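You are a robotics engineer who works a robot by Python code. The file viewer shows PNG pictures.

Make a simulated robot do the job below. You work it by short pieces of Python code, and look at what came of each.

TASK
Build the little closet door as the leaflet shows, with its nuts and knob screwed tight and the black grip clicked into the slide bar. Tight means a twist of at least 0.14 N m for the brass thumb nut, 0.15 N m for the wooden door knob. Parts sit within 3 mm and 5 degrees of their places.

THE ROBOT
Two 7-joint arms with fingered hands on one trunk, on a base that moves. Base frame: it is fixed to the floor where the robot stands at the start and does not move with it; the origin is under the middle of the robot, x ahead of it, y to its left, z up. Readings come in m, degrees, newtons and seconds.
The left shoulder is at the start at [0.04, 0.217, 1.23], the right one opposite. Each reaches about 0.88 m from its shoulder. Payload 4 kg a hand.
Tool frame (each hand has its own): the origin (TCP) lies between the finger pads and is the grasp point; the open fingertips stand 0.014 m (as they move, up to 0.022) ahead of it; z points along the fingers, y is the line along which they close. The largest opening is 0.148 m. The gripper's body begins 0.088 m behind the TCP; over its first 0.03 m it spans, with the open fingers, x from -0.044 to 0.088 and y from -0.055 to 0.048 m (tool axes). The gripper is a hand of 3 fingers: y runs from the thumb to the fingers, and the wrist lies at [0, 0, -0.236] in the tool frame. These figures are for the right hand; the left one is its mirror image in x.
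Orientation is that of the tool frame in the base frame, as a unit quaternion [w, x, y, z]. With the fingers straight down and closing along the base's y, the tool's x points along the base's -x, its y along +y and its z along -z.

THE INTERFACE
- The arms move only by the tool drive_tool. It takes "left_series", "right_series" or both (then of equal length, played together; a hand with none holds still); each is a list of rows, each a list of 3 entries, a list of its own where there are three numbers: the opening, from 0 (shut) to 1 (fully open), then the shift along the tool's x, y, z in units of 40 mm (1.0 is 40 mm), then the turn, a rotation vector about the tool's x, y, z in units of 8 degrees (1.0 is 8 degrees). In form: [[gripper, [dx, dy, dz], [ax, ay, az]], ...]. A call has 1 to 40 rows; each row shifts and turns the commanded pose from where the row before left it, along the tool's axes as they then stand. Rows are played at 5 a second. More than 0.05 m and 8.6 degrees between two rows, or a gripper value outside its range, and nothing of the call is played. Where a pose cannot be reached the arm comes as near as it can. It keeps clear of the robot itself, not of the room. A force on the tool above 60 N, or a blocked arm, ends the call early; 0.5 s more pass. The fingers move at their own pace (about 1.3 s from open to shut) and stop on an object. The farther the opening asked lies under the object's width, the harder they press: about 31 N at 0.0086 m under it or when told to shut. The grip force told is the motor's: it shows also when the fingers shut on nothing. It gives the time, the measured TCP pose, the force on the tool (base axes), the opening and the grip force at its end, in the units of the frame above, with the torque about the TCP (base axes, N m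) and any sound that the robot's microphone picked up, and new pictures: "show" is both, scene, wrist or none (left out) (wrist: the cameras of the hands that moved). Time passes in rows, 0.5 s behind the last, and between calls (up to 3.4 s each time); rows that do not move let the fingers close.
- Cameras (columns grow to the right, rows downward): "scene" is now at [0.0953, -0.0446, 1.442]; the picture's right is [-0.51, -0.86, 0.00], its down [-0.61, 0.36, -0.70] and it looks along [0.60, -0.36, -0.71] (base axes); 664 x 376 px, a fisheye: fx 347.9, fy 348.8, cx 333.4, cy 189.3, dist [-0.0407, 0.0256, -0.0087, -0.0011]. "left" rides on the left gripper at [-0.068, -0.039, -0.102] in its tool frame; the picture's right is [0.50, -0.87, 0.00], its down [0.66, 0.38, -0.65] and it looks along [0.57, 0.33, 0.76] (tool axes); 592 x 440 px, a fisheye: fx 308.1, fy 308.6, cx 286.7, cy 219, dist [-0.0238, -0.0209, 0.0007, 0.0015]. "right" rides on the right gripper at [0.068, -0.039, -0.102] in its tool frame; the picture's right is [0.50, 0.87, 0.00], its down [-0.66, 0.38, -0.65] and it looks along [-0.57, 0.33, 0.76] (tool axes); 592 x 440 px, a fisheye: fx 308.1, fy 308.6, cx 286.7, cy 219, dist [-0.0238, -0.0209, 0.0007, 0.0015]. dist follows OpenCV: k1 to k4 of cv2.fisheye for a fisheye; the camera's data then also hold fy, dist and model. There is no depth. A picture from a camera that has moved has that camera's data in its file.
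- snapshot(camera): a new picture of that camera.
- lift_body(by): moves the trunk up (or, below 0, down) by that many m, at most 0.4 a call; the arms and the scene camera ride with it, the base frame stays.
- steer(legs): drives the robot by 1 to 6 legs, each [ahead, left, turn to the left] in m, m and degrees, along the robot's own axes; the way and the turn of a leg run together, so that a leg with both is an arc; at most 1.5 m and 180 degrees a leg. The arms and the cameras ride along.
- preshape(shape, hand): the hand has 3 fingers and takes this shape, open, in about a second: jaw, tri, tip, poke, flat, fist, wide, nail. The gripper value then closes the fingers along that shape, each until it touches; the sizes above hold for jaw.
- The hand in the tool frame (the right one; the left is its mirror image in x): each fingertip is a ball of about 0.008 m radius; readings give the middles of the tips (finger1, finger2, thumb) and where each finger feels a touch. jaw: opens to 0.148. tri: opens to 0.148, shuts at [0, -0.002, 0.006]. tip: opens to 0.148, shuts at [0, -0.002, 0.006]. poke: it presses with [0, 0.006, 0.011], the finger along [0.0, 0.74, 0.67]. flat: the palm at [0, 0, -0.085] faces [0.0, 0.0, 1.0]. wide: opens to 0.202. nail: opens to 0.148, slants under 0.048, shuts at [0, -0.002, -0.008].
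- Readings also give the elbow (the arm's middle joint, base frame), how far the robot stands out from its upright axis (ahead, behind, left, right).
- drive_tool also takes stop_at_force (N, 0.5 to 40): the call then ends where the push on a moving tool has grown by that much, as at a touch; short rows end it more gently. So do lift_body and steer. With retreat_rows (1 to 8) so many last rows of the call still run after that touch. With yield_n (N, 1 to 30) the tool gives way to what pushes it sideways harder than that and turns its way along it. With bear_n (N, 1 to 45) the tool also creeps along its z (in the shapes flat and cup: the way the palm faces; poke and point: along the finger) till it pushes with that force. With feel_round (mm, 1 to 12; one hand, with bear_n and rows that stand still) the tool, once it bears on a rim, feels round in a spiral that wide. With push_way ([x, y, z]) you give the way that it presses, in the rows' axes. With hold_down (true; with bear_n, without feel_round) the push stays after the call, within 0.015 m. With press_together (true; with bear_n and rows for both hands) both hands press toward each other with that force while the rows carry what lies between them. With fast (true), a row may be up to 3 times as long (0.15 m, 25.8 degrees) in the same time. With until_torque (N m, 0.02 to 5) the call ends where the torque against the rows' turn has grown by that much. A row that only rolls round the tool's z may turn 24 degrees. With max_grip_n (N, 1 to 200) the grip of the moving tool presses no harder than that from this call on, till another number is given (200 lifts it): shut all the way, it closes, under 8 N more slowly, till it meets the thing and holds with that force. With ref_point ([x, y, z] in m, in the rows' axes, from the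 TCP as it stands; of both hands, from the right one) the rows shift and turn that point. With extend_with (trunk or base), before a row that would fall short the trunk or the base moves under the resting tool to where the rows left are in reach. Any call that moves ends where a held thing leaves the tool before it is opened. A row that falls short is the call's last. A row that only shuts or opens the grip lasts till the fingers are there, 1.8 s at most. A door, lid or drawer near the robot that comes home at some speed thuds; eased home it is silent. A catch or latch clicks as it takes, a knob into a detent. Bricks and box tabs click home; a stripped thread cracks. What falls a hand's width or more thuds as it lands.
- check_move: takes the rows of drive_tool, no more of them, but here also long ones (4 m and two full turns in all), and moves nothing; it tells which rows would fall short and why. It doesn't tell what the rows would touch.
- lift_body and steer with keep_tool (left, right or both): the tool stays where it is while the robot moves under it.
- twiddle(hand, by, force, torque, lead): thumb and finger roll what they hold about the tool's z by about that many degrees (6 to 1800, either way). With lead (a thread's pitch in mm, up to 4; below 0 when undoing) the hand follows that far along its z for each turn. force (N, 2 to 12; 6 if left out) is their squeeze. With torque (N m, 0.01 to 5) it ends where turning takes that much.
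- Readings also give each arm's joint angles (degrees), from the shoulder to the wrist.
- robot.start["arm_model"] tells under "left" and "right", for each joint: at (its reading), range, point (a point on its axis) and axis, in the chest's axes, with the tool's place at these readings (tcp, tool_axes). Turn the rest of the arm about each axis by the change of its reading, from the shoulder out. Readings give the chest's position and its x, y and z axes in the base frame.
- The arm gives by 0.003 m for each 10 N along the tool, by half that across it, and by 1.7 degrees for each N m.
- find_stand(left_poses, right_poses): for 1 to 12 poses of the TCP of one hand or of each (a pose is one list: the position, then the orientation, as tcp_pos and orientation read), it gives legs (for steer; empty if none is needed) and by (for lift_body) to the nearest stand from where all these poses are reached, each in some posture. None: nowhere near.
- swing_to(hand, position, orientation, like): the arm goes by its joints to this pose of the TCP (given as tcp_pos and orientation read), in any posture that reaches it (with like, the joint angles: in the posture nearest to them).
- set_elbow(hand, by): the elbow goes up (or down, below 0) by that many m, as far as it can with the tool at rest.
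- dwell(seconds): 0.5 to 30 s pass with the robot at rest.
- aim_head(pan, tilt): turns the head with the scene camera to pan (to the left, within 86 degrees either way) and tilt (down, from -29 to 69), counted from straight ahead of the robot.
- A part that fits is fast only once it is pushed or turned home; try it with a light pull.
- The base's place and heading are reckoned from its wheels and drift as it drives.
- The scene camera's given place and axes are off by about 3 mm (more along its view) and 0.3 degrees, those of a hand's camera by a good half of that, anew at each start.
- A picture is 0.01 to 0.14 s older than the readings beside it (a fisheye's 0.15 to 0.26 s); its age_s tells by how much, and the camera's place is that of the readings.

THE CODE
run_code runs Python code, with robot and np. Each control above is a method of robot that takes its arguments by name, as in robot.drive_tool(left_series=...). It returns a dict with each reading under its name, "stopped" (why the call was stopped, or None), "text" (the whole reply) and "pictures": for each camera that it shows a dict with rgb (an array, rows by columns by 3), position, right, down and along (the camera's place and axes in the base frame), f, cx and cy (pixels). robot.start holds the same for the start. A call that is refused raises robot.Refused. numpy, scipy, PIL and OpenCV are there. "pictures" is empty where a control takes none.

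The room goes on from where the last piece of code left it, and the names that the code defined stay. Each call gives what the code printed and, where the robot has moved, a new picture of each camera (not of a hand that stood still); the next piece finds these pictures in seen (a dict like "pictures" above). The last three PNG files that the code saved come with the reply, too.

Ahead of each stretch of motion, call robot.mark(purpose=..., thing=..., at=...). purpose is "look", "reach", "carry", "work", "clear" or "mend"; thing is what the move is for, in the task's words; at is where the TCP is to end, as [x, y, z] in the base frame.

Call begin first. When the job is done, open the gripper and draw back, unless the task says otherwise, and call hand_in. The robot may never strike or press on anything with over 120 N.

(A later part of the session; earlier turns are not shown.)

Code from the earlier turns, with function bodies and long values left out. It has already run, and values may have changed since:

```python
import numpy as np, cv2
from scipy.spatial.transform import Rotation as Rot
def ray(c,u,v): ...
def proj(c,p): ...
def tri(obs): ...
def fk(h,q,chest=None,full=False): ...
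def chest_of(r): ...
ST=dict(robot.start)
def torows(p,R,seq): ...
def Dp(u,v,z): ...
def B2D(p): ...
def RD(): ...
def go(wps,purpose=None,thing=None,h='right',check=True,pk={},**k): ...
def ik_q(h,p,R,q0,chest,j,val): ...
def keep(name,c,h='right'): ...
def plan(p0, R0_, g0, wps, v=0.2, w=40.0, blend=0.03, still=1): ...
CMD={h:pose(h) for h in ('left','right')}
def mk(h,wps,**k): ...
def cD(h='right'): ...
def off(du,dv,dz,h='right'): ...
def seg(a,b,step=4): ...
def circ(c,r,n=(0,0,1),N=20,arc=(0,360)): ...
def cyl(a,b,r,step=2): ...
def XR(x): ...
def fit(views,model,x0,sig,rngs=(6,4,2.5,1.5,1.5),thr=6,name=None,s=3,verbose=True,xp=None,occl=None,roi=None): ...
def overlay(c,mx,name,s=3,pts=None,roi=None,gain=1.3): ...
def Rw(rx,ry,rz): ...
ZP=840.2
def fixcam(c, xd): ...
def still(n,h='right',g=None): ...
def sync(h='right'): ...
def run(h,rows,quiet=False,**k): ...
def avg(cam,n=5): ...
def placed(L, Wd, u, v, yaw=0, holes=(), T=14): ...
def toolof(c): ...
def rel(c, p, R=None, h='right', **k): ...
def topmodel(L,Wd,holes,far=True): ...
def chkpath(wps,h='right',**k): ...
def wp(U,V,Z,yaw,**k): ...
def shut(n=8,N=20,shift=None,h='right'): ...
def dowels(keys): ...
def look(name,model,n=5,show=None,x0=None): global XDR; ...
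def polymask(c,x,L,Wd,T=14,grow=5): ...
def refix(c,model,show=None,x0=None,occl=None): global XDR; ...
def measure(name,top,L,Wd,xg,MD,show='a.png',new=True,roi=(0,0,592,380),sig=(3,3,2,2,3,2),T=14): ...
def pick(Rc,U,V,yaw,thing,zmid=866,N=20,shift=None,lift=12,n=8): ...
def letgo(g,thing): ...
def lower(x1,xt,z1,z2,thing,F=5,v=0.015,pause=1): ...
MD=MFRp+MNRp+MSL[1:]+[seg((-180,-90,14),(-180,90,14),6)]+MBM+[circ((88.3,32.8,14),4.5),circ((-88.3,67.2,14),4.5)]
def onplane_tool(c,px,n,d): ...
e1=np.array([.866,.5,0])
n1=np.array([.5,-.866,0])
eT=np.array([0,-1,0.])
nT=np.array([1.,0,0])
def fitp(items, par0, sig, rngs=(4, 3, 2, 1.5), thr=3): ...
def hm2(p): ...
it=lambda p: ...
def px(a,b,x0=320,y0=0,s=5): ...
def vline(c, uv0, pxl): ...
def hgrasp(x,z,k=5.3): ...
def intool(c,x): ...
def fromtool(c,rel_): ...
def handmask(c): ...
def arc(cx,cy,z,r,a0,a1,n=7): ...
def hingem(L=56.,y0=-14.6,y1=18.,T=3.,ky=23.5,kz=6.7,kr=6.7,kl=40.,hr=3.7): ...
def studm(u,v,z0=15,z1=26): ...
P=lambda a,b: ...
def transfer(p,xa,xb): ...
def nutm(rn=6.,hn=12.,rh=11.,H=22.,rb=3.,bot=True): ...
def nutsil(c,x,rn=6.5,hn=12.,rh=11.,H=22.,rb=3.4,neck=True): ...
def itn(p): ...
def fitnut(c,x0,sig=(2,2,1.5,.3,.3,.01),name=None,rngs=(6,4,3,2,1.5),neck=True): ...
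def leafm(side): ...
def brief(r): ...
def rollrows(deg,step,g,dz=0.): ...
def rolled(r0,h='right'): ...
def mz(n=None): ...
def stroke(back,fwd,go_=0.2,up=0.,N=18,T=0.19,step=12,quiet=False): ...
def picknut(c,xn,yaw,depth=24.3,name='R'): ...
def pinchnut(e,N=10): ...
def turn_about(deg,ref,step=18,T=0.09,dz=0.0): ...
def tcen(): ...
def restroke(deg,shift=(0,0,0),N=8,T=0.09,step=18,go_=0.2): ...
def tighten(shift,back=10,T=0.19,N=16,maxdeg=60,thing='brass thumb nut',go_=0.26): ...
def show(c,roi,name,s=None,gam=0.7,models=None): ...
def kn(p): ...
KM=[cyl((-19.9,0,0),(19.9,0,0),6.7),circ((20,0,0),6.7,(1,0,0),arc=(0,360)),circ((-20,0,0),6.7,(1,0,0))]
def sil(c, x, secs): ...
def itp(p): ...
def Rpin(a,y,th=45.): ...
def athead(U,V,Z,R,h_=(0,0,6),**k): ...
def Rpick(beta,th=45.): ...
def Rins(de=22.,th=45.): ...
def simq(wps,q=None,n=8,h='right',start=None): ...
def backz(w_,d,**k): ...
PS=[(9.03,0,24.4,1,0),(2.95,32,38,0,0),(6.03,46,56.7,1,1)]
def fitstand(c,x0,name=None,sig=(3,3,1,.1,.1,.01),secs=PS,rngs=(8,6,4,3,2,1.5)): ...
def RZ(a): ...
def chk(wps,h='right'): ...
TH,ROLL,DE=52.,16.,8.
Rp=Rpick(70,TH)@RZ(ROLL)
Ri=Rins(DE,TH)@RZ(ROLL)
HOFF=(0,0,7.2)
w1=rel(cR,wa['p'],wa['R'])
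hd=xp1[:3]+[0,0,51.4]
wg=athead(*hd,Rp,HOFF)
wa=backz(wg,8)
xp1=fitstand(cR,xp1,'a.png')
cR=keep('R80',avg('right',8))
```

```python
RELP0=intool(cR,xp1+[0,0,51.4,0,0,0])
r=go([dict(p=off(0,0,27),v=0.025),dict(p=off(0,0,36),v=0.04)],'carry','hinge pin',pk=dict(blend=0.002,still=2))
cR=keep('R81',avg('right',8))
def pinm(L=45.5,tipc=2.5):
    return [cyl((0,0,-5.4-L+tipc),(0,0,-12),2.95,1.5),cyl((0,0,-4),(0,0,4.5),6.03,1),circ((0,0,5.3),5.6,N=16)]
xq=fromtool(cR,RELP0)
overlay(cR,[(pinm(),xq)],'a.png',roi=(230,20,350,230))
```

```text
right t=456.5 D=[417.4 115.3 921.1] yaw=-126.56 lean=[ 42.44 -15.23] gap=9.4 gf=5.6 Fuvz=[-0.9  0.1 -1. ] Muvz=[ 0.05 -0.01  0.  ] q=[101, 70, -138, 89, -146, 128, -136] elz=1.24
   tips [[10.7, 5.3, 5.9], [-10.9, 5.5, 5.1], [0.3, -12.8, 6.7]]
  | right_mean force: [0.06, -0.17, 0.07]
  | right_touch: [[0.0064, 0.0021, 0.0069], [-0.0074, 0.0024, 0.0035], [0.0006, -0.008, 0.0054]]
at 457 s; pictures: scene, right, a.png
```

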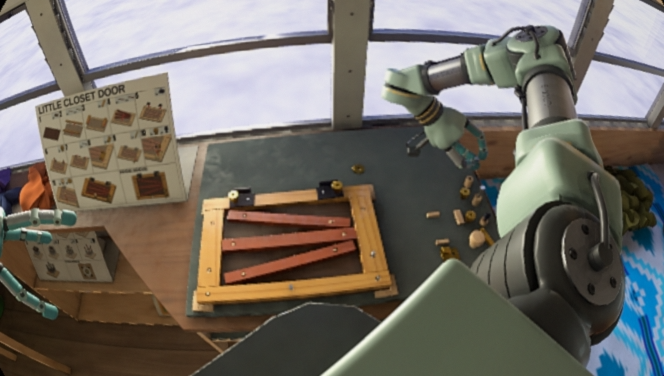

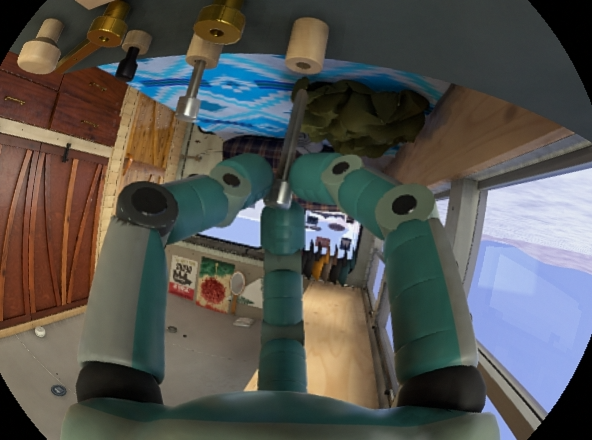

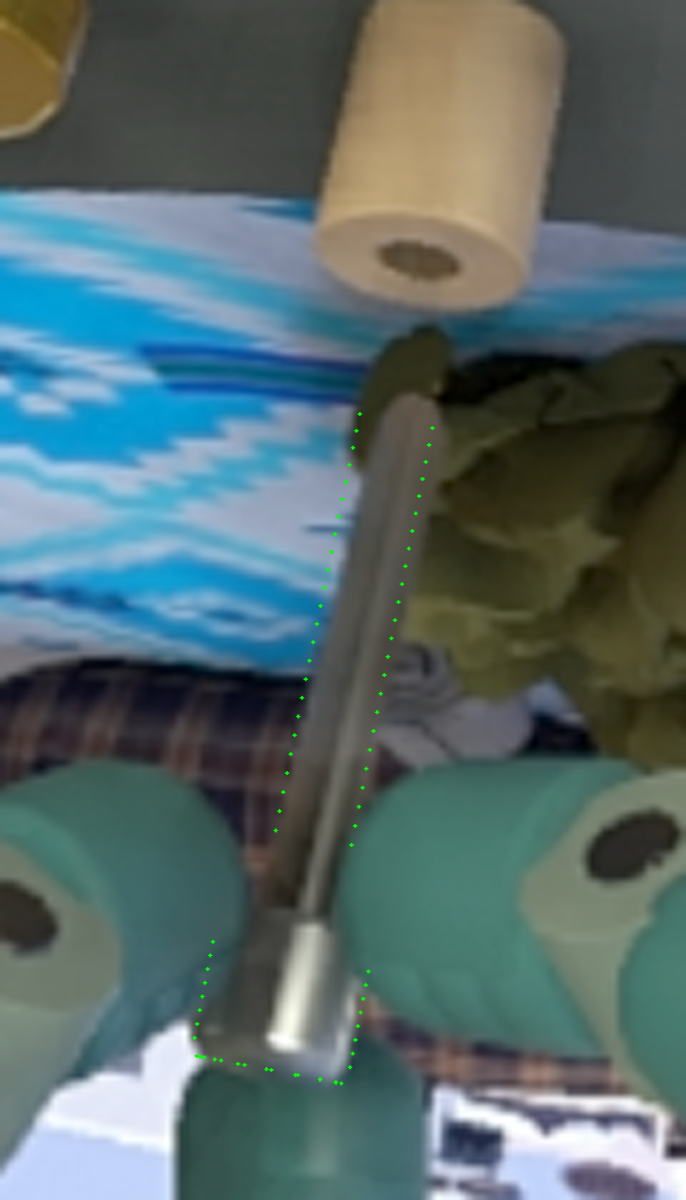

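```python
wq=athead(176,129,870,Ri,HOFF)
r=go([athead(210,132,905,Ri,HOFF),dict(wq,v=0.06)],'carry','hinge pin',pk=dict(v=0.15,w=38,blend=0.015,still=4),max_grip_n=9)
cR=keep('R82',avg('right',10)); cS=avg('scene',12); cL=avg('left',12)
xq=fromtool(cR,RELP0); print(xq)
overlay(cR,[(pinm(),xq),(KM,[95,128.5,860.9,0,0,0])],'a.png',roi=(200,0,400,230))
def roi_at(c,P_,w_,h_=None):
    a=proj(c,Dp(*P_)); h_=h_ or w_; return (max(0,int(a[0])-w_),max(0,int(a[1])-h_),int(a[0])+w_,int(a[1])+h_)
overlay(cS,[(pinm(),xq),(KM,[95,128.5,860.9,0,0,0])],'b.png',roi=roi_at(cS,(135,128,865),40,30))
overlay(cL,[(pinm(),xq),(KM,[95,128.5,860.9,0,0,0])],'c.png',roi=roi_at(cL,(135,128,865),30))
```

```text
right t=460.8 D=[180.6 130.2 876. ] yaw=-112.50 lean=[-35.17  -6.24] gap=9.1 gf=5.8 Fuvz=[-0.1 -0.1 -0.5] Muvz=[ 0.    0.   -0.01] q=[87, 83, -119, 90, -57, 54, -164] elz=1.21
   tips [[10.3, 5.0, 5.8], [-9.2, 4.9, 6.2], [0.0, -12.3, 5.1]]
  | right_mean force: [0.23, -0.26, -0.18]
  | right_touch: [[0.006, 0.0018, 0.0054], [-0.0051, 0.0025, 0.004], [0.0002, -0.0072, 0.0057]]
[177.033  129.7428 870.0613  89.3376  78.1211  89.4438]
at 461 s; pictures: scene, right, a.png, b.png, c.png
```

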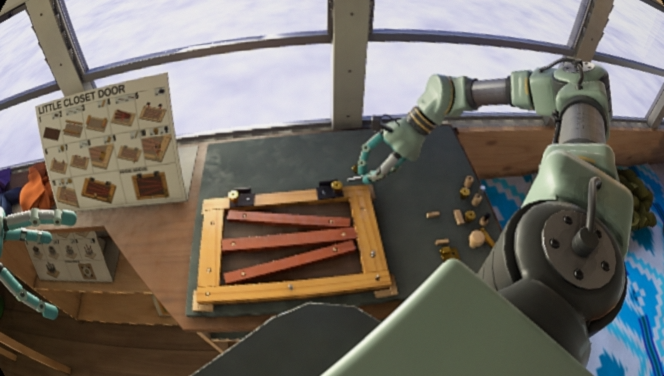

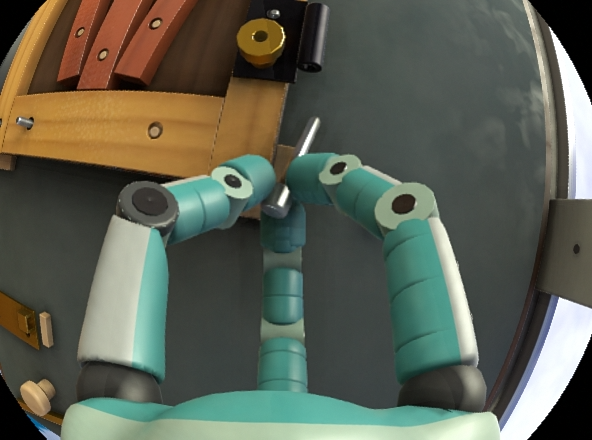

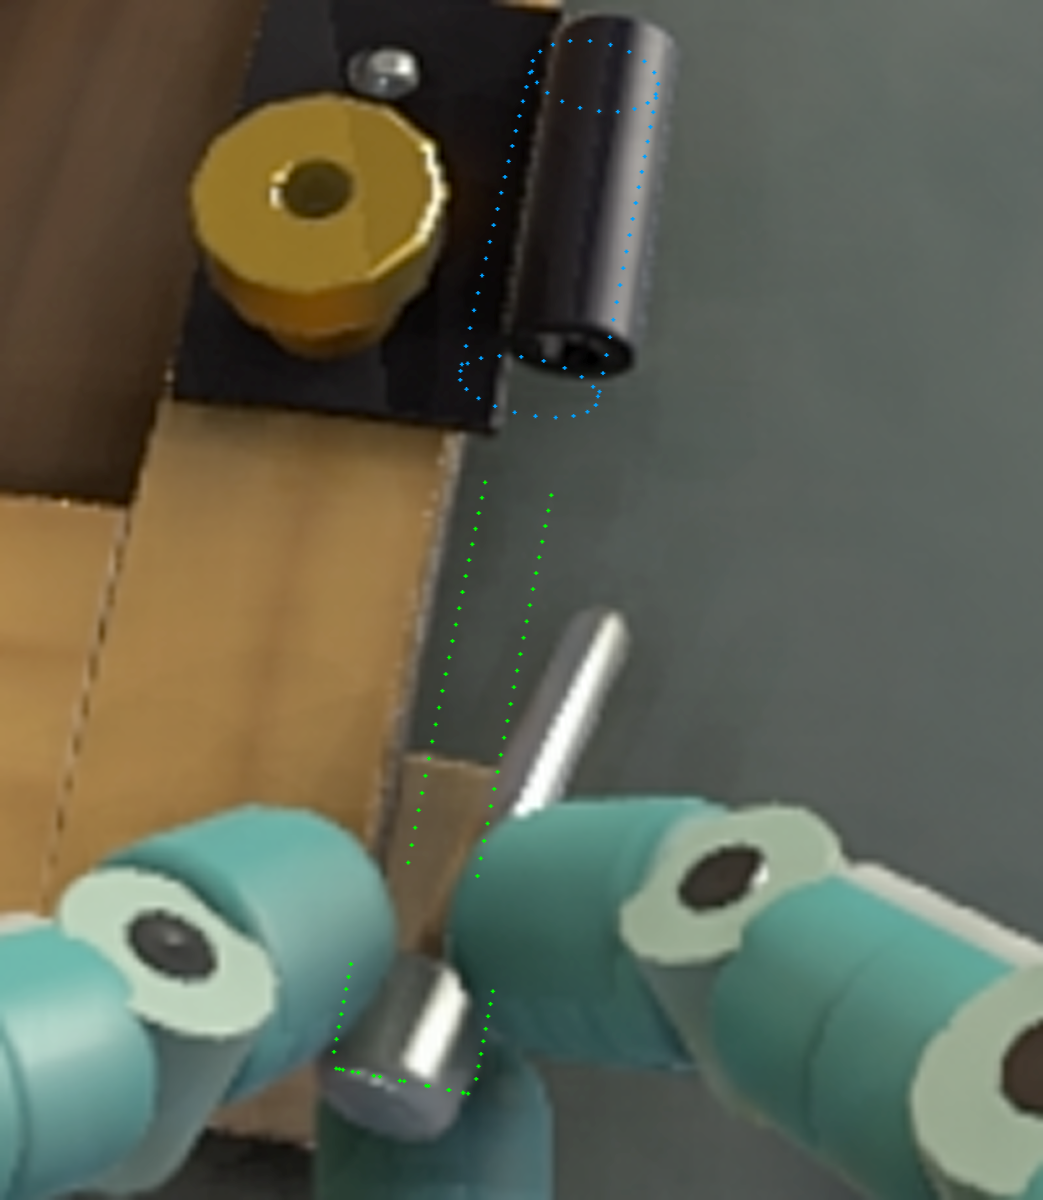

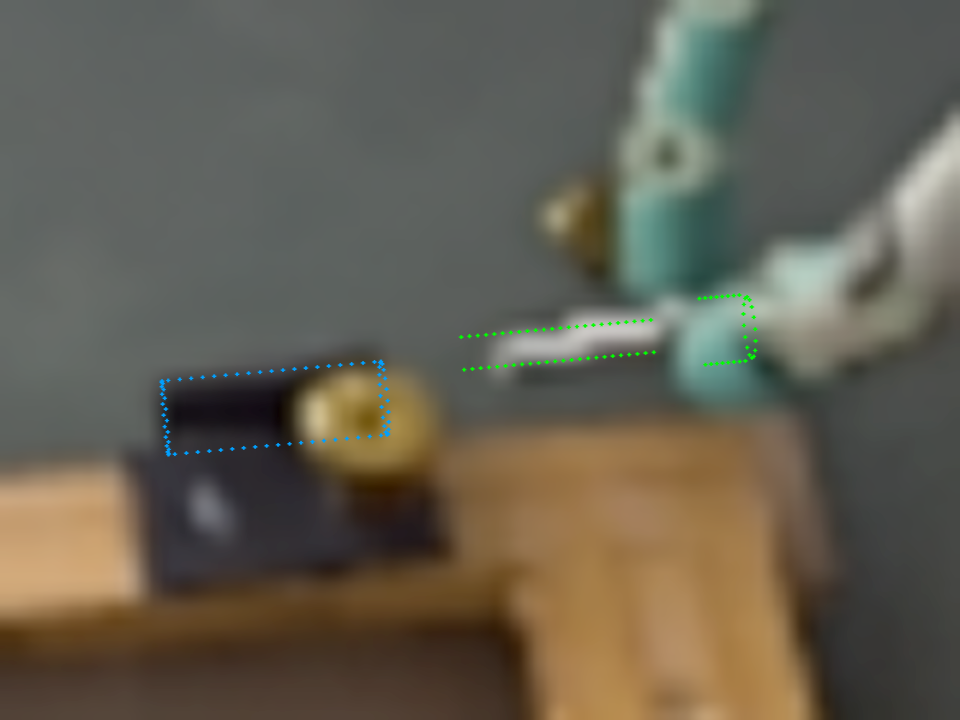

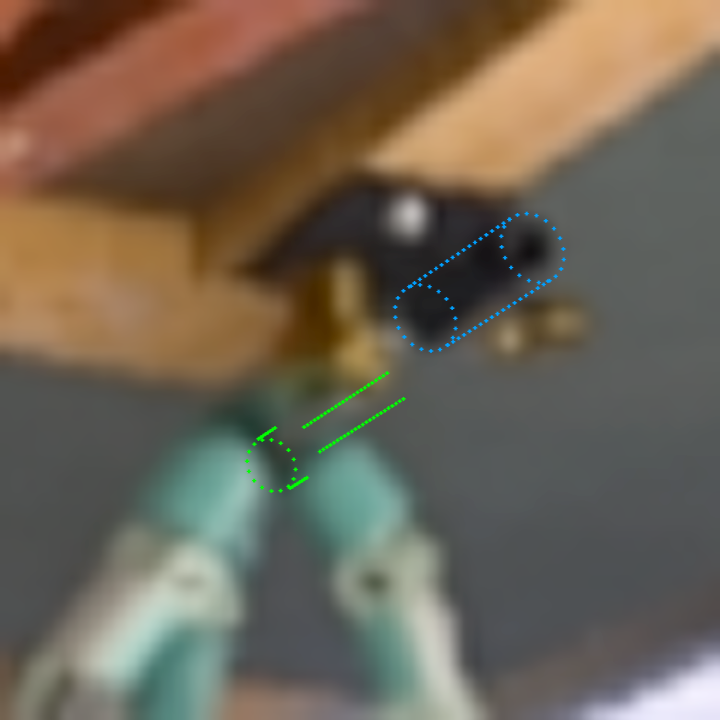

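```python
def pinx(L=45.5):
    t=-5.4-L
    return [cyl((t+2.5,0,0),(-14,0,0),2.95,1.5),cyl((-4,0,0),(4.3,0,0),6.03,1),circ((4.6,0,0),6.0,(1,0,0),N=20)]
def pintip(x,L=45.5): return np.array(x[:3])+XR(x)@np.array([-5.4-L,0,0])
MTI=[seg((127,120,14),(150,120,14),2),seg((127,90,14),(165,90,14),2),seg((135,20,14),(135,85,14),3),seg((180,-60,14),(180,50,14),4),circ((157.5,55,14),2.6),circ((88.3,32.8,14),2.6),circ((110,0,14),2.6),circ((88.3,-32.8,14),2.6)]
x82=fit(cR,MTI,[-2,2,ZP,0,0,0],[4,4,3,.4,.4,.4],rngs=(10,8,6,4,3,2,1.5),name='c.png',roi=(0,0,400,260))
cRf=fixcam(cR,x82)
xS=fit(cS,MD,[0,0,ZP,0,0,0],[3,3,3,.3,.3,.3],rngs=(3,2,1.5)) if False else None
# head top centre and tip picked in the hand picture
hp=px(385,1100,200,0,5.217); tp=px(605,610,200,0,5.217)
o=B2D(cRf['position']); dh=RD().T@ray(cRf,*hp); dt=RD().T@ray(cRf,*tp)
pt,Rt=toolof(cRf); hc=B2D(pt+Rt@np.array([0,-0.5,6])/1000); print('head centre by grip',hc,'tool',B2D(pt))
b_=(o-hc)@dt; disc=b_**2-((o-hc)@(o-hc)-50.9**2)
for sgn in(-1,1):
    t_=o+dt*(-b_+sgn*np.sqrt(disc)); d_=hc-t_; print('tip',t_.round(1),'pitch',-np.degrees(np.arcsin(d_[2]/50.9)),'yaw',np.degrees(np.arctan2(d_[1],d_[0])))
x0=np.r_[hc,0,-np.degrees(np.arcsin(d_[2]/50.9)),np.degrees(np.arctan2(d_[1],d_[0]))]
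xq=fit(cRf,pinx(),x0,[1.5,1.5,1,.01,3,5],rngs=(4,3,2,1.5),thr=4); print(pintip(xq))
xk=fit(cRf,KM,[95,128.5,860.9,0,0,0],[1,2,.2,.01,.3,2],rngs=(6,4,3,2,1.5),thr=4)
overlay(cRf,[(pinx(),xq),(KM,xk)],'a.png',roi=(200,0,400,230))
overlay(cS,[(pinx(),xq),(KM,xk)],'b.png',roi=roi_at(cS,(135,128,865),40,30))
```

```text
fit [ -2.61   0.76 840.17  -0.34   0.04   0.49] sd [0.11 0.28 0.46 0.19 0.25 0.07] n 148 med 0.2
head centre by grip [181.4159 127.4994 872.1434] tool [185.2091 128.5628 876.6965]
tip [157.4 134.4 916.5] pitch 60.54990782361691 yaw -15.949301707517149
tip [136.5 138.1 850.7] pitch -24.944718555478243 yaw -13.275706960703811
fit [180.84 128.08 871.63   0.   -27.61 -12.29] sd [0.22 0.28 0.96 0.01 1.57 0.55] n 37 med 0.43
[136.7658 137.6839 848.0385]
fit [ 93.27 128.78 860.9    0.     0.07   1.87] sd [0.16 0.07 0.19 0.01 0.27 0.27] n 65 med 0.35
at 461 s; pictures: c.png, a.png, b.png
```

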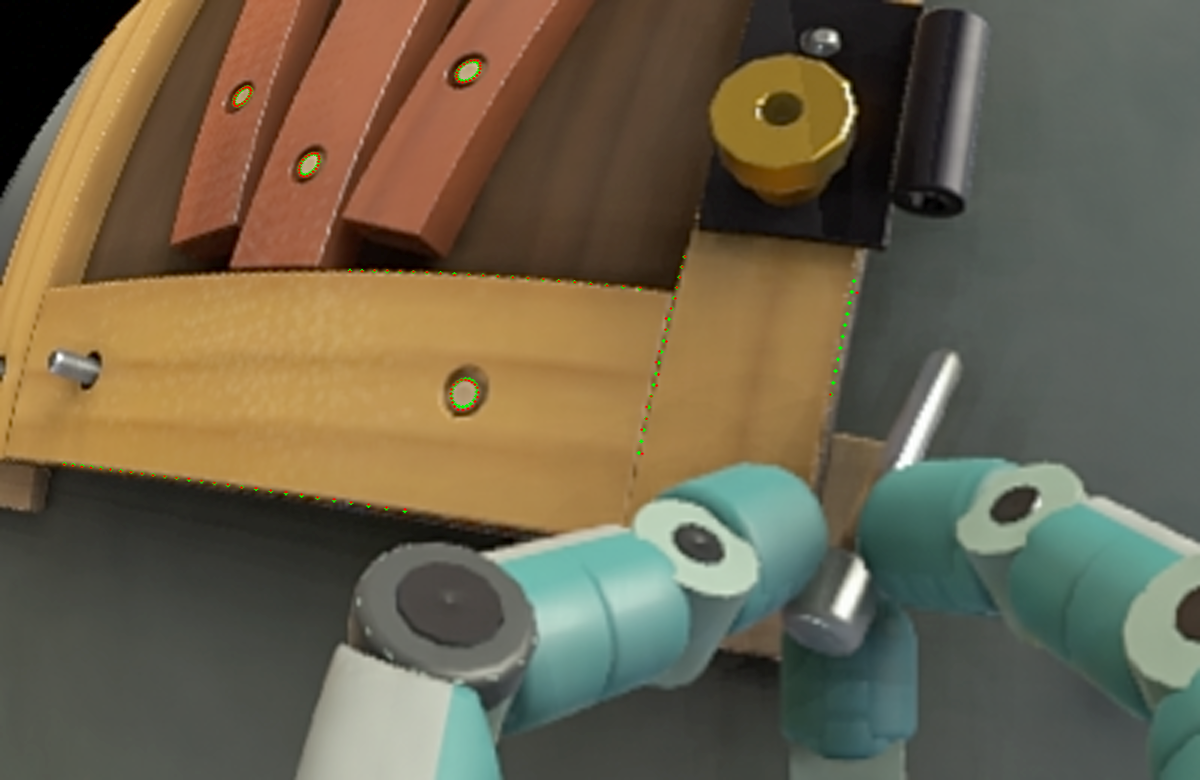

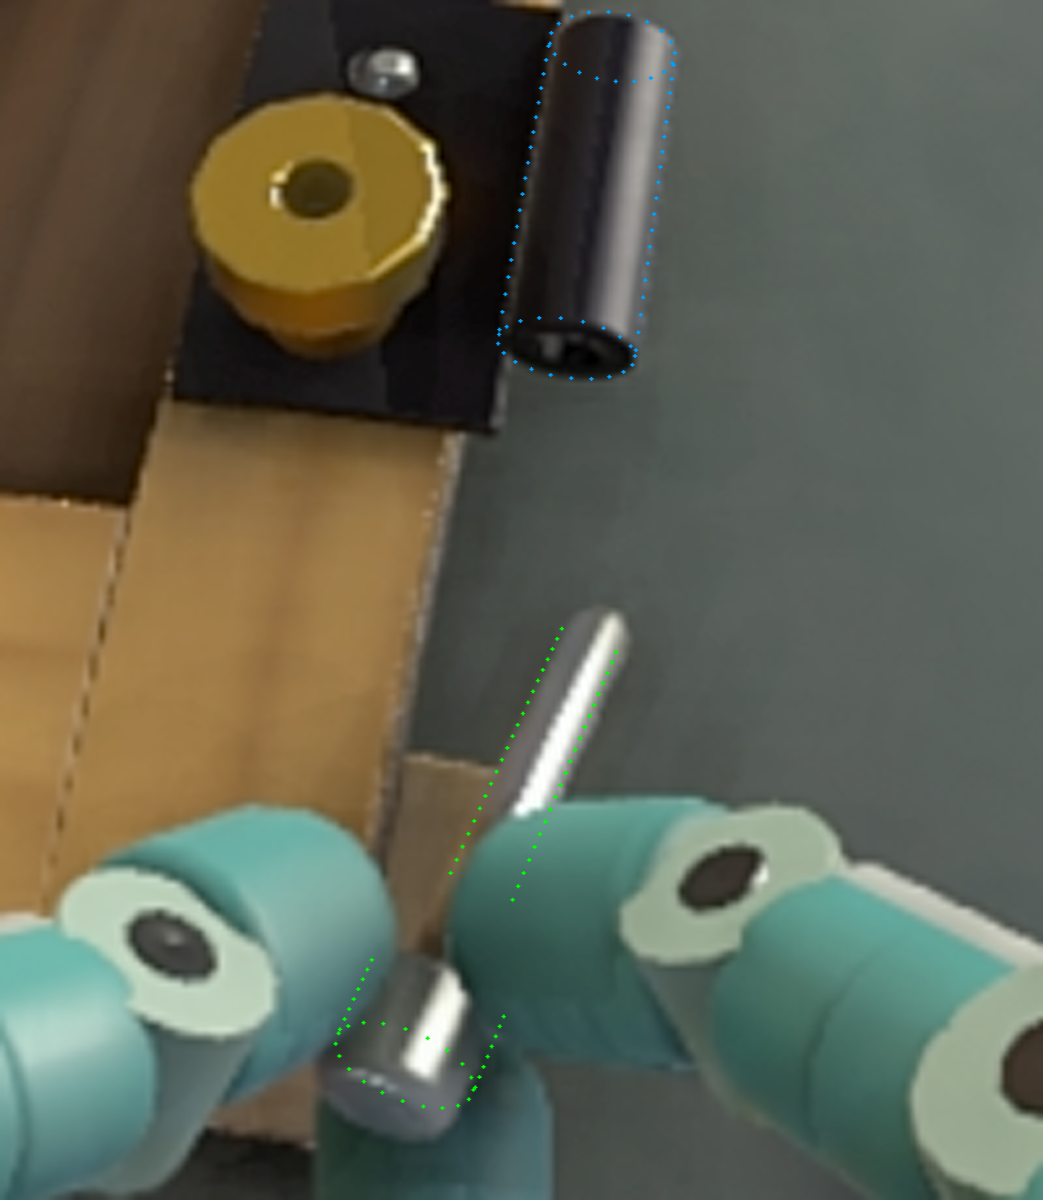

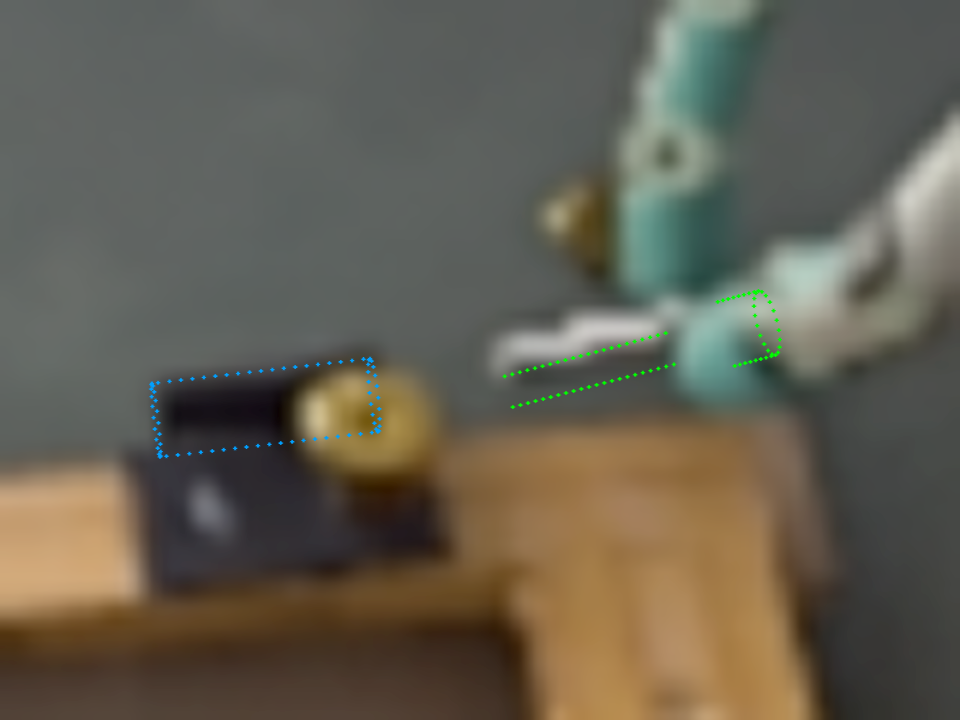

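```python
MSC=[seg((-178,120,14),(-128,120,14),4),seg((-60,120,14),(60,120,14),4),seg((128,120,14),(178,120,14),3),seg((180,-100,14),(180,118,14),4),seg((-180,-118,14),(-180,118,14),4),seg((135,20,14),(135,88,14),4),seg((135,-88,14),(135,-55,14),4),seg((-130,-90,14),(130,-90,14),4),seg((-130,90,0),(130,90,0),4)]
xS=fit(cS,MSC,[0,0,ZP,0,0,0],[3,3,2,.2,.2,.3],rngs=(3,2,1.5),name='c.png'); cSf=fixcam(cS,xS)
roiS=roi_at(cS,(135,128,865),40,30)
ts=px(493,358,roiS[0],roiS[1],12); print(roiS)
p_,e_=tri([(cRf,*px(604,612,200,0,5.217)),(cSf,*ts)]); t_=B2D(p_); print(t_,e_)
dh=RD().T@ray(cRf,*px(386,1098,200,0,5.217)); o=B2D(cRf['position']); b_=(o-t_)@dh; disc=b_**2-((o-t_)@(o-t_)-56.2**2)
for sgn in(-1,1): print('head top',(o+dh*(-b_+sgn*np.sqrt(disc))).round(1))
ht=o+dh*(-b_-np.sqrt(disc)) if abs((o+dh*(-b_-np.sqrt(disc)))[2]-873)<8 else o+dh*(-b_+np.sqrt(disc))
d_=(ht-t_)/56.2; x0=np.r_[ht-5.3*d_,0,-np.degrees(np.arcsin(d_[2])),np.degrees(np.arctan2(d_[1],d_[0]))]; print(x0,intool(cRf,x0)[0])
xq=fit([cRf,cSf],pinx(),x0,[1.5,1.5,1.5,.01,3,3],rngs=(2,1.5,1.5),thr=4); print(pintip(xq),intool(cRf,xq)[0],intool(cRf,xq)[1][:,0])
overlay(cRf,[(pinx(),xq),(KM,xk)],'a.png',roi=(200,0,400,230))
overlay(cSf,[(pinx(),xq),(KM,xk)],'b.png',roi=roiS)
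```

```text
fit [  0.06  -1.78 845.88   0.11   0.13   0.24] sd [0.17 0.29 0.42 0.11 0.15 0.1 ] n 295 med 0.19
(306, 150, 386, 210)
[137.2625 138.0783 853.5605] [np.float64(0.79), np.float64(0.19)]
head top [187.6 126.3 875.6]
head top [188.3 125.3 833.9]
[182.8652 127.4224 873.5019   0.     -23.0651 -13.1522] [-0.382  -0.6444  4.0545]
fit [182.9  127.17 875.03  -0.   -23.33 -13.76] sd [0.2  0.22 0.74 0.01 1.06 0.38] n 90 med 0.26
[137.5071 138.2847 854.8759] [ 0.3307 -1.3268  2.8578] [-0.537  -0.1171 -0.8354]
at 461 s; pictures: c.png, a.png, b.png
```

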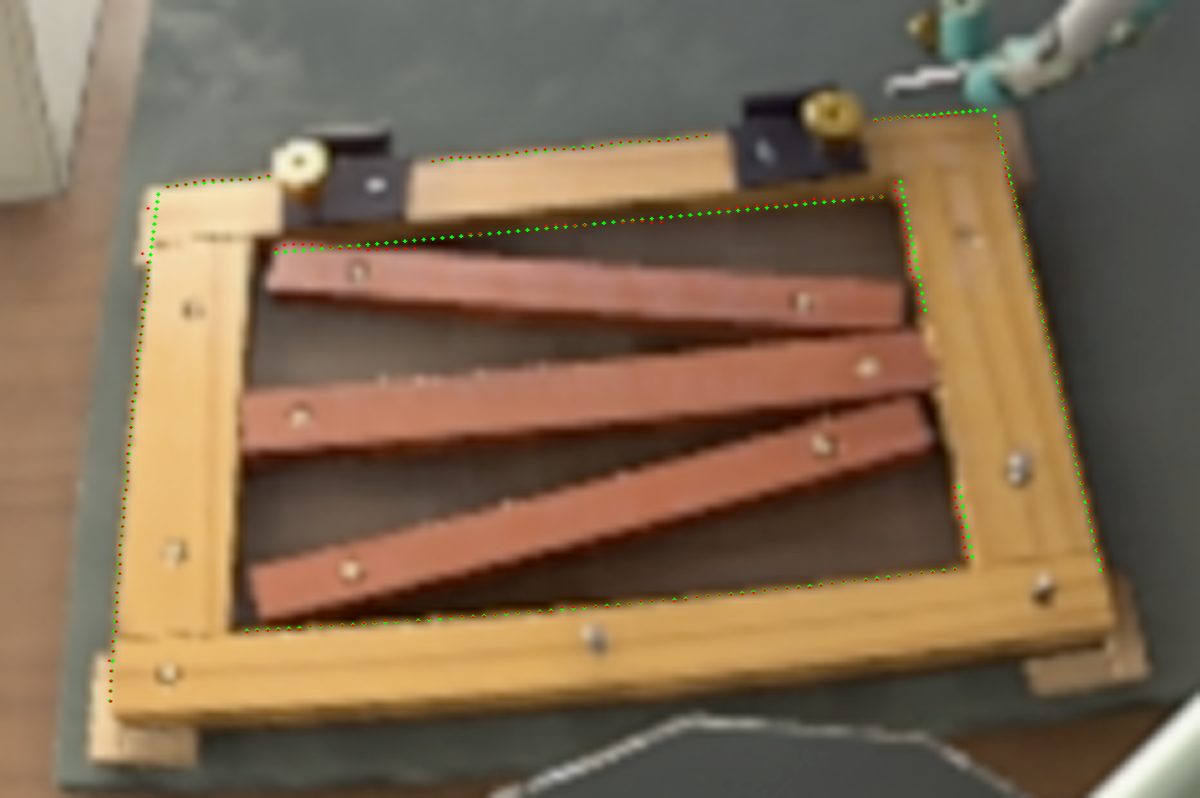

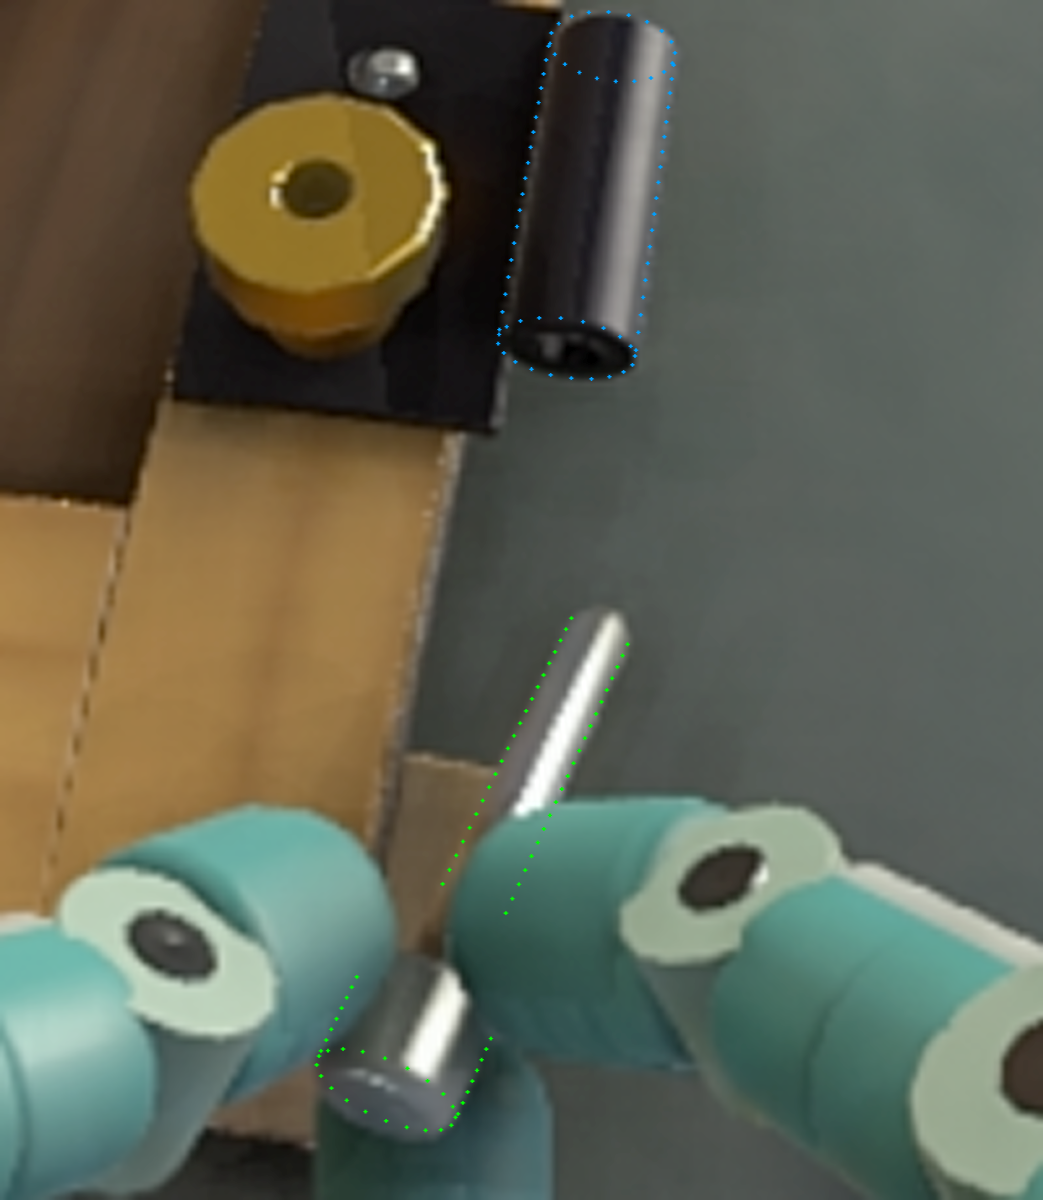

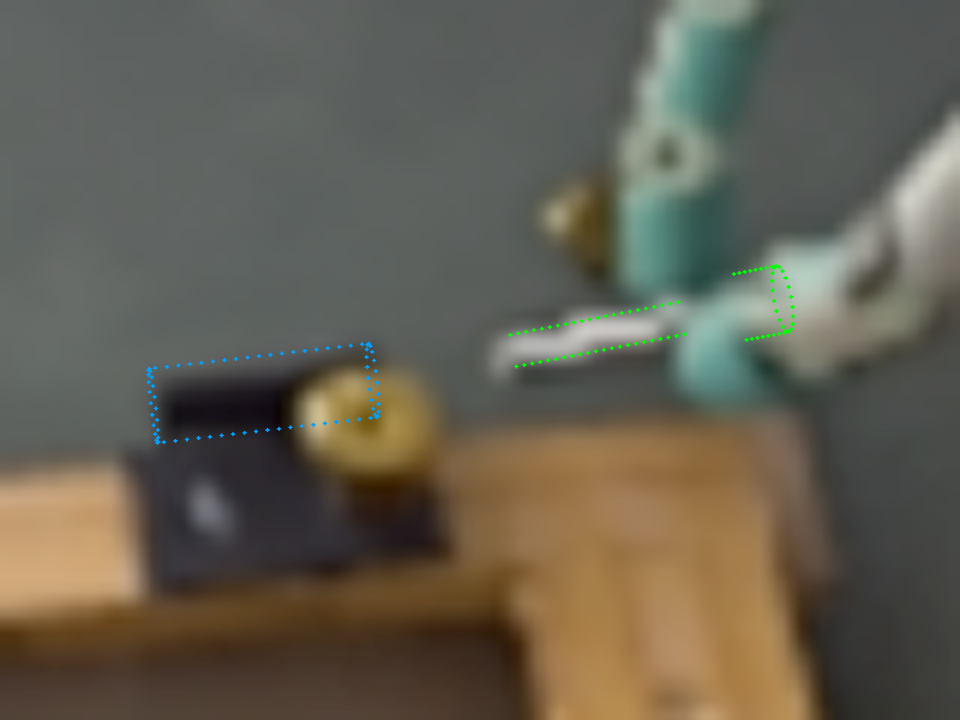

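```python
for nm,p_,e,n in [('f1 dist',(338,168),e1,n1),('f1 mid',(405,204),e1,n1),('th dist',(232,181),eT,nT),('th mid',(147,202),eT,nT)]:
    p=onplane_tool(cR,np.array(p_,float),n,9 if 'dist' in nm else 11); print(nm,'rad %.1f z %.1f'%(p@e,p[2]))
def handpts(r_=11.5,rd=None,rm=None):
    rd=rd or r_+15; rm=rm or r_+32; out=[]
    for nm,az in (('f1',30),('f2',150),('th',270)):
        e=np.array([np.cos(np.radians(az)),np.sin(np.radians(az)),0]); Z=np.array([0,0,1.])
        ch=[(r_*e+6*Z,9.5),(rd*e-12*Z,10.5),(rm*e-43*Z,13.5),(38*e-92*Z,16)]
        for i in range(3):
            for t in np.linspace(0,1,5)[:4 if i<2 else 5]: out.append((nm+'%d'%i,ch[i][0]*(1-t)+ch[i+1][0]*t,ch[i][1]*(1-t)+ch[i+1][1]*t))
    for z,r2 in ((-110,40),(-130,36)):
        for az in range(0,360,30): out.append(('palm',np.array([r2*np.cos(np.radians(az)),r2*np.sin(np.radians(az)),z]),15))
    out+=[('cam',np.array([68,-39,-108.]),24),('wrist',np.array([0,0,-180.]),42),('wrist2',np.array([0,0,-236.]),62)]
    return out
def dbox(p,lo,hi): return np.linalg.norm(np.maximum(0,np.maximum(np.array(lo)-p,p-np.array(hi))))
def dcyl(p,u,v,r_,z1): return np.hypot(max(0,np.hypot(p[0]-u,p[1]-v)-r_),max(0,p[2]-z1))
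OBS={'mat':lambda p:p[2]-832,'door':lambda p:dbox(p,(-180,-120,0),(180,120,854.2)),'jig':lambda p:dbox(p,(150,90,0),(194,133,837.5))}
for s_ in (-1,1):
    OBS['leaf%d'%s_]=lambda p,s_=s_:dbox(p,(s_*95-28,90,0),(s_*95+28,123,857.2))
    OBS['kn%d'%s_]=lambda p,s_=s_:np.hypot(max(0,abs(p[0]-s_*95)-20),max(0,np.hypot(p[1]-128.5,p[2]-860.9)-6.7))
    OBS['nut%d'%s_]=lambda p,s_=s_:dcyl(p,s_*110,105,11,880.2)
def clear(w_,hp=None,obs=None,n=4):
    hp=hp or handpts(); obs=obs or OBS; best={}
    for nm,p,r_ in hp:
        q=B2D(w_['p']+w_['R']@p/1000)
        for k,f in obs.items():
            d=f(q)-r_
            if d<best.get((nm,k),99): best[(nm,k)]=d
    return [(a+'/'+b_,round(float(d),1)) for (a,b_),d in sorted(best.items(),key=lambda t:t[1])[:n]]
HC,AX=intool(cRf,xq)[0],-intool(cRf,xq)[1][:,0]
def Rfor(AX,de,pitch=0.,yaw=0.):
    th=np.degrees(np.arccos(AX[2])); roll=-np.degrees(np.arctan2(AX[1],AX[0]))
    return Rw(0,pitch,yaw)@Rins(de,th)@RZ(roll)
for de in (20,30,40,50):
    R_=Rfor(AX,de,0,1.9)
    print(de,'elev %.0f'%np.degrees(np.arcsin(-R_[2,2])),clear(athead(167,131,861,R_,HC)),clear(athead(140,130,861,R_,HC)))
```

```text
f1 dist rad 29.7 z -7.0
f1 mid rad 45.6 z -40.1
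th dist rad 24.1 z -11.2
th mid rad 46.5 z -39.6
20 elev 31 [('th0/door', -2.9), ('f20/jig', 3.1), ('f22/mat', 3.4), ('f21/mat', 3.6)] [('th0/door', -2.9), ('f20/jig', 3.1), ('f22/mat', 3.4), ('f21/mat', 3.6)]
30 elev 28 [('f22/mat', -1.3), ('th0/door', -1.0), ('f21/mat', -0.5), ('f20/jig', 1.1)] [('f22/mat', -1.3), ('th0/door', -1.1), ('f21/mat', -0.5), ('f20/jig', 0.5)]
40 elev 25 [('f22/mat', -5.5), ('f21/mat', -4.2), ('f20/jig', -1.5), ('f21/jig', -1.0)] [('f22/mat', -5.5), ('f21/mat', -4.2), ('f20/jig', -2.2), ('f21/jig', -1.8)]
50 elev 21 [('f22/mat', -9.1), ('f21/mat', -7.2), ('f21/jig', -4.6), ('f20/jig', -4.2)] [('f22/mat', -9.1), ('f21/mat', -7.2), ('f21/jig', -5.3), ('f20/jig', -4.6)]
at 461 s; pictures: none, as the robot has not moved
```

```python
def attip(tipD,R,HC,AX,**k):
    return dict(p=Dp(*tipD)-R@(np.array(HC)+50.9*np.array(AX))/1000,R=R,**k)
for de,pi_ in ((22,-3),(26,-3),(30,-3),(26,-5),(20,-6)):
    R_=Rfor(AX,de,pi_,1.9)
    print(de,pi_,'elev %.0f'%np.degrees(np.arcsin(-R_[2,2])),clear(attip((114,129.4,861),R_,HC,AX)),clear(attip((-76,128.5,861),R_,HC,AX),n=6))
Rt_=Rfor(AX,26,-4,1.9)
p,R=CMD['right']; p1=p+[0,0,0.045]; R1=R@RZ(264)
print('rest of the turn',np.degrees(Rot.from_matrix(R1.T@Rt_).as_rotvec()))
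wh=attip((121,130,872),Rt_,HC,AX)
rows=mk('right',[dict(p=p1,R=R,v=0.1)],still=0)+rollrows(264,24,0.0)+torows(p1,R1,plan(p1,R1,0.0,[dict(p=wh['p']+[0,0,0.022],R=Rt_),dict(wh,v=0.05)],blend=0.006,still=3))
we=attip((95,129,861),Rt_,HC,AX)
print(len(rows),robot.check_move(right_series=rows+torows(wh['p'],Rt_,[(we['p'],Rt_,0.)]))['text'].split('\n')[0])
```

```text
22 -3 elev 34 [('th0/door', 0.1), ('f20/jig', 5.5), ('f20/door', 6.8), ('f21/mat', 7.6)] [('th0/door', 0.1), ('f20/door', 5.9), ('f21/mat', 7.6), ('f22/mat', 8.1), ('f20/mat', 8.3), ('th1/door', 12.1)]
26 -3 elev 32 [('th0/door', 0.8), ('f20/jig', 4.8), ('f20/door', 6.0), ('f22/mat', 6.2)] [('th0/door', 0.8), ('f20/door', 5.1), ('f22/mat', 6.2), ('f21/mat', 6.3), ('f20/mat', 7.5), ('f10/door', 12.6)]
30 -3 elev 31 [('th0/door', 1.5), ('f20/jig', 4.0), ('f22/mat', 4.3), ('f21/mat', 4.7)] [('th0/door', 1.5), ('f20/door', 4.2), ('f22/mat', 4.3), ('f21/mat', 4.7), ('f20/mat', 6.8), ('f10/door', 12.5)]
26 -5 elev 34 [('th0/door', 2.5), ('f20/door', 6.0), ('f20/jig', 6.7), ('f21/jig', 8.4)] [('th0/door', 2.5), ('f20/door', 5.1), ('f21/mat', 9.2), ('f22/mat', 9.9), ('f20/mat', 9.9), ('f10/door', 13.5)]
20 -6 elev 37 [('th0/door', 2.3), ('f20/door', 7.2), ('f20/jig', 8.5), ('f21/jig', 11.6)] [('th0/door', 2.3), ('f20/door', 6.3), ('f21/mat', 12.0), ('f20/mat', 12.4), ('f10/door', 14.1), ('f22/mat', 14.7)]
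rest of the turn [-1.5295 20.5522 79.7174]
32 every row is in reach
at 461 s; pictures: scene
```

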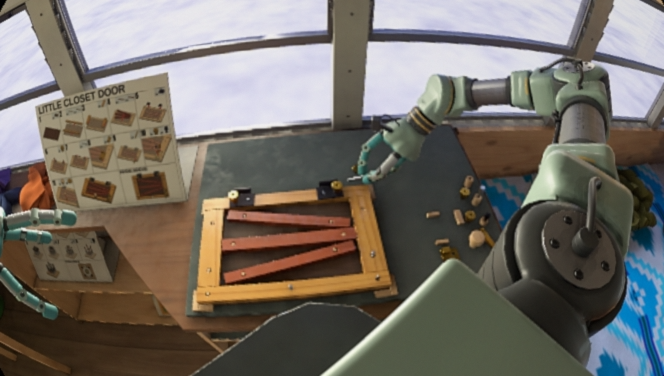

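```python
for de,pi_ in ((26,-4),(20,-5),(15,-6),(10,-8)):
    R_=Rfor(AX,de,pi_,1.9)
    L_=[attip((121,130,875),R_,HC,AX),attip((116,129.4,861),R_,HC,AX),attip((95,129,861),R_,HC,AX)]
    print(de,pi_,chk(L_),clear(L_[1],n=2))
q=np.array(ST['right_joint angles']); ch=chest_of(ST); w_=attip((116,129.4,861),Rt_,HC,AX)
for q3 in (-140,-110,-80,-50,-20):
    q0=q.copy(); q0[6]=150; qq,e=ik_q('right',w_['p'],w_['R'],q0,ch,2,q3); print(qq.round(),round(e,3),B2D(fk('right',qq,ch,True)[2][3]).round())
```

```text
26 -4 right hand would fall short: row 1, 2, 3 (row 1: joint 7 at its end (1 is at the shoulder); short by 0.006 m and 15.0 degrees; another posture of the  [('th0/door', 1.7), ('f20/jig', 5.7)]
20 -5 right hand would fall short: row 1, 2, 3 (row 1: joint 7 at its end (1 is at the shoulder); short by 0.004 m and 14.0 degrees; another posture of the  [('th0/door', 1.4), ('f20/door', 7.2)]
15 -6 right hand would fall short: row 1, 2, 3 (row 1: joint 7 at its end (1 is at the shoulder); short by 0.005 m and 16.0 degrees; another posture of the  [('th0/door', 1.4), ('f20/door', 8.2)]
10 -8 right hand would fall short: row 1, 2, 3 (row 1: joint 7 at its end (1 is at the shoulder); short by 0.007 m and 16.0 degrees; another posture of the  [('th0/door', 2.2), ('f20/door', 9.5)]
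[  86.   70. -140.   66.  -17.   77.  134.] 0.0 [ 395.    5. 1195.]
[  68.   74. -110.   66.  -33.   77.  144.] 0.0 [ 416.  -13. 1170.]
[ 47.  74. -80.  66. -46.  80. 151.] 0.0 [ 427.  -28. 1146.]
[ 28.  71. -50.  66. -61.  85. 156.] 0.0 [ 433.  -43. 1117.]
[ 14.  64. -20.  66. -83.  96. 160.] 0.0 [ 428.  -63. 1071.]
at 461 s; pictures: scene
```

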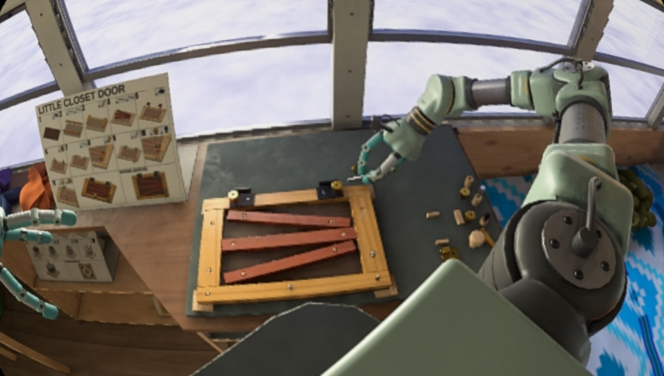

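```python
robot.mark(purpose='mend',thing='hinge pin',at=[float(x) for x in wh['p']])
r=run('right',rows)
print(cD(),B2D(wh['p']))
cR=keep('R83',avg('right',10)); cS=avg('scene',12)
x83=fit(cR,MTI,[-2,1,ZP,0,0,0.3],[4,4,3,.4,.4,.4],rngs=(10,8,6,4,3,2,1.5)); cRf=fixcam(cR,x83)
def pinpose(c,HC,AX):
    pt,Rt=toolof(c); h_=B2D(pt+Rt@np.array(HC)/1000); d_=-RD().T@Rt@np.array(AX)
    return np.r_[h_,0,-np.degrees(np.arcsin(d_[2])),np.degrees(np.arctan2(d_[1],d_[0]))]
xq=pinpose(cRf,HC,AX); print(xq,pintip(xq))
overlay(cRf,[(pinx(),xq),(KM,xk)],'a.png',roi=(220,0,420,230))
overlay(cSf if False else fixcam(cS,xS),[(pinx(),xq),(KM,xk)],'b.png',roi=roiS)
```

```text
right t=467.3 D=[174.8 133.1 877.6] yaw=-93.58 lean=[-45.39 -15.5 ] gap=8.1 gf=6.5 Fuvz=[-0.4  0.6  0.5] Muvz=[-0.01 -0.   -0.03] q=[79, 75, -124, 69, -28, 77, 142] elz=1.19
   tips [[10.3, 5.0, 5.8], [-10.1, 5.3, 6.7], [0.0, -12.3, 5.1]]
  | right_mean force: [-0.21, -0.4, -0.15]
  | right_touch: [[0.0057, 0.0025, 0.0049], [-0.0045, 0.0024, 0.0037], [-0.0006, -0.0061, 0.005]]
[174.0328 133.6626 876.4991] [174.0328 133.6626 876.4991]
fit [ -2.51  -2.16 840.12  -0.48  -0.07   0.66] sd [0.22 0.35 0.36 0.16 0.23 0.09] n 158 med 0.19
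[177.1263 131.0226 877.273    0.      -3.7588   1.3913] [126.3508 129.7894 873.9361]
at 467 s; pictures: scene, right, a.png, b.png
```

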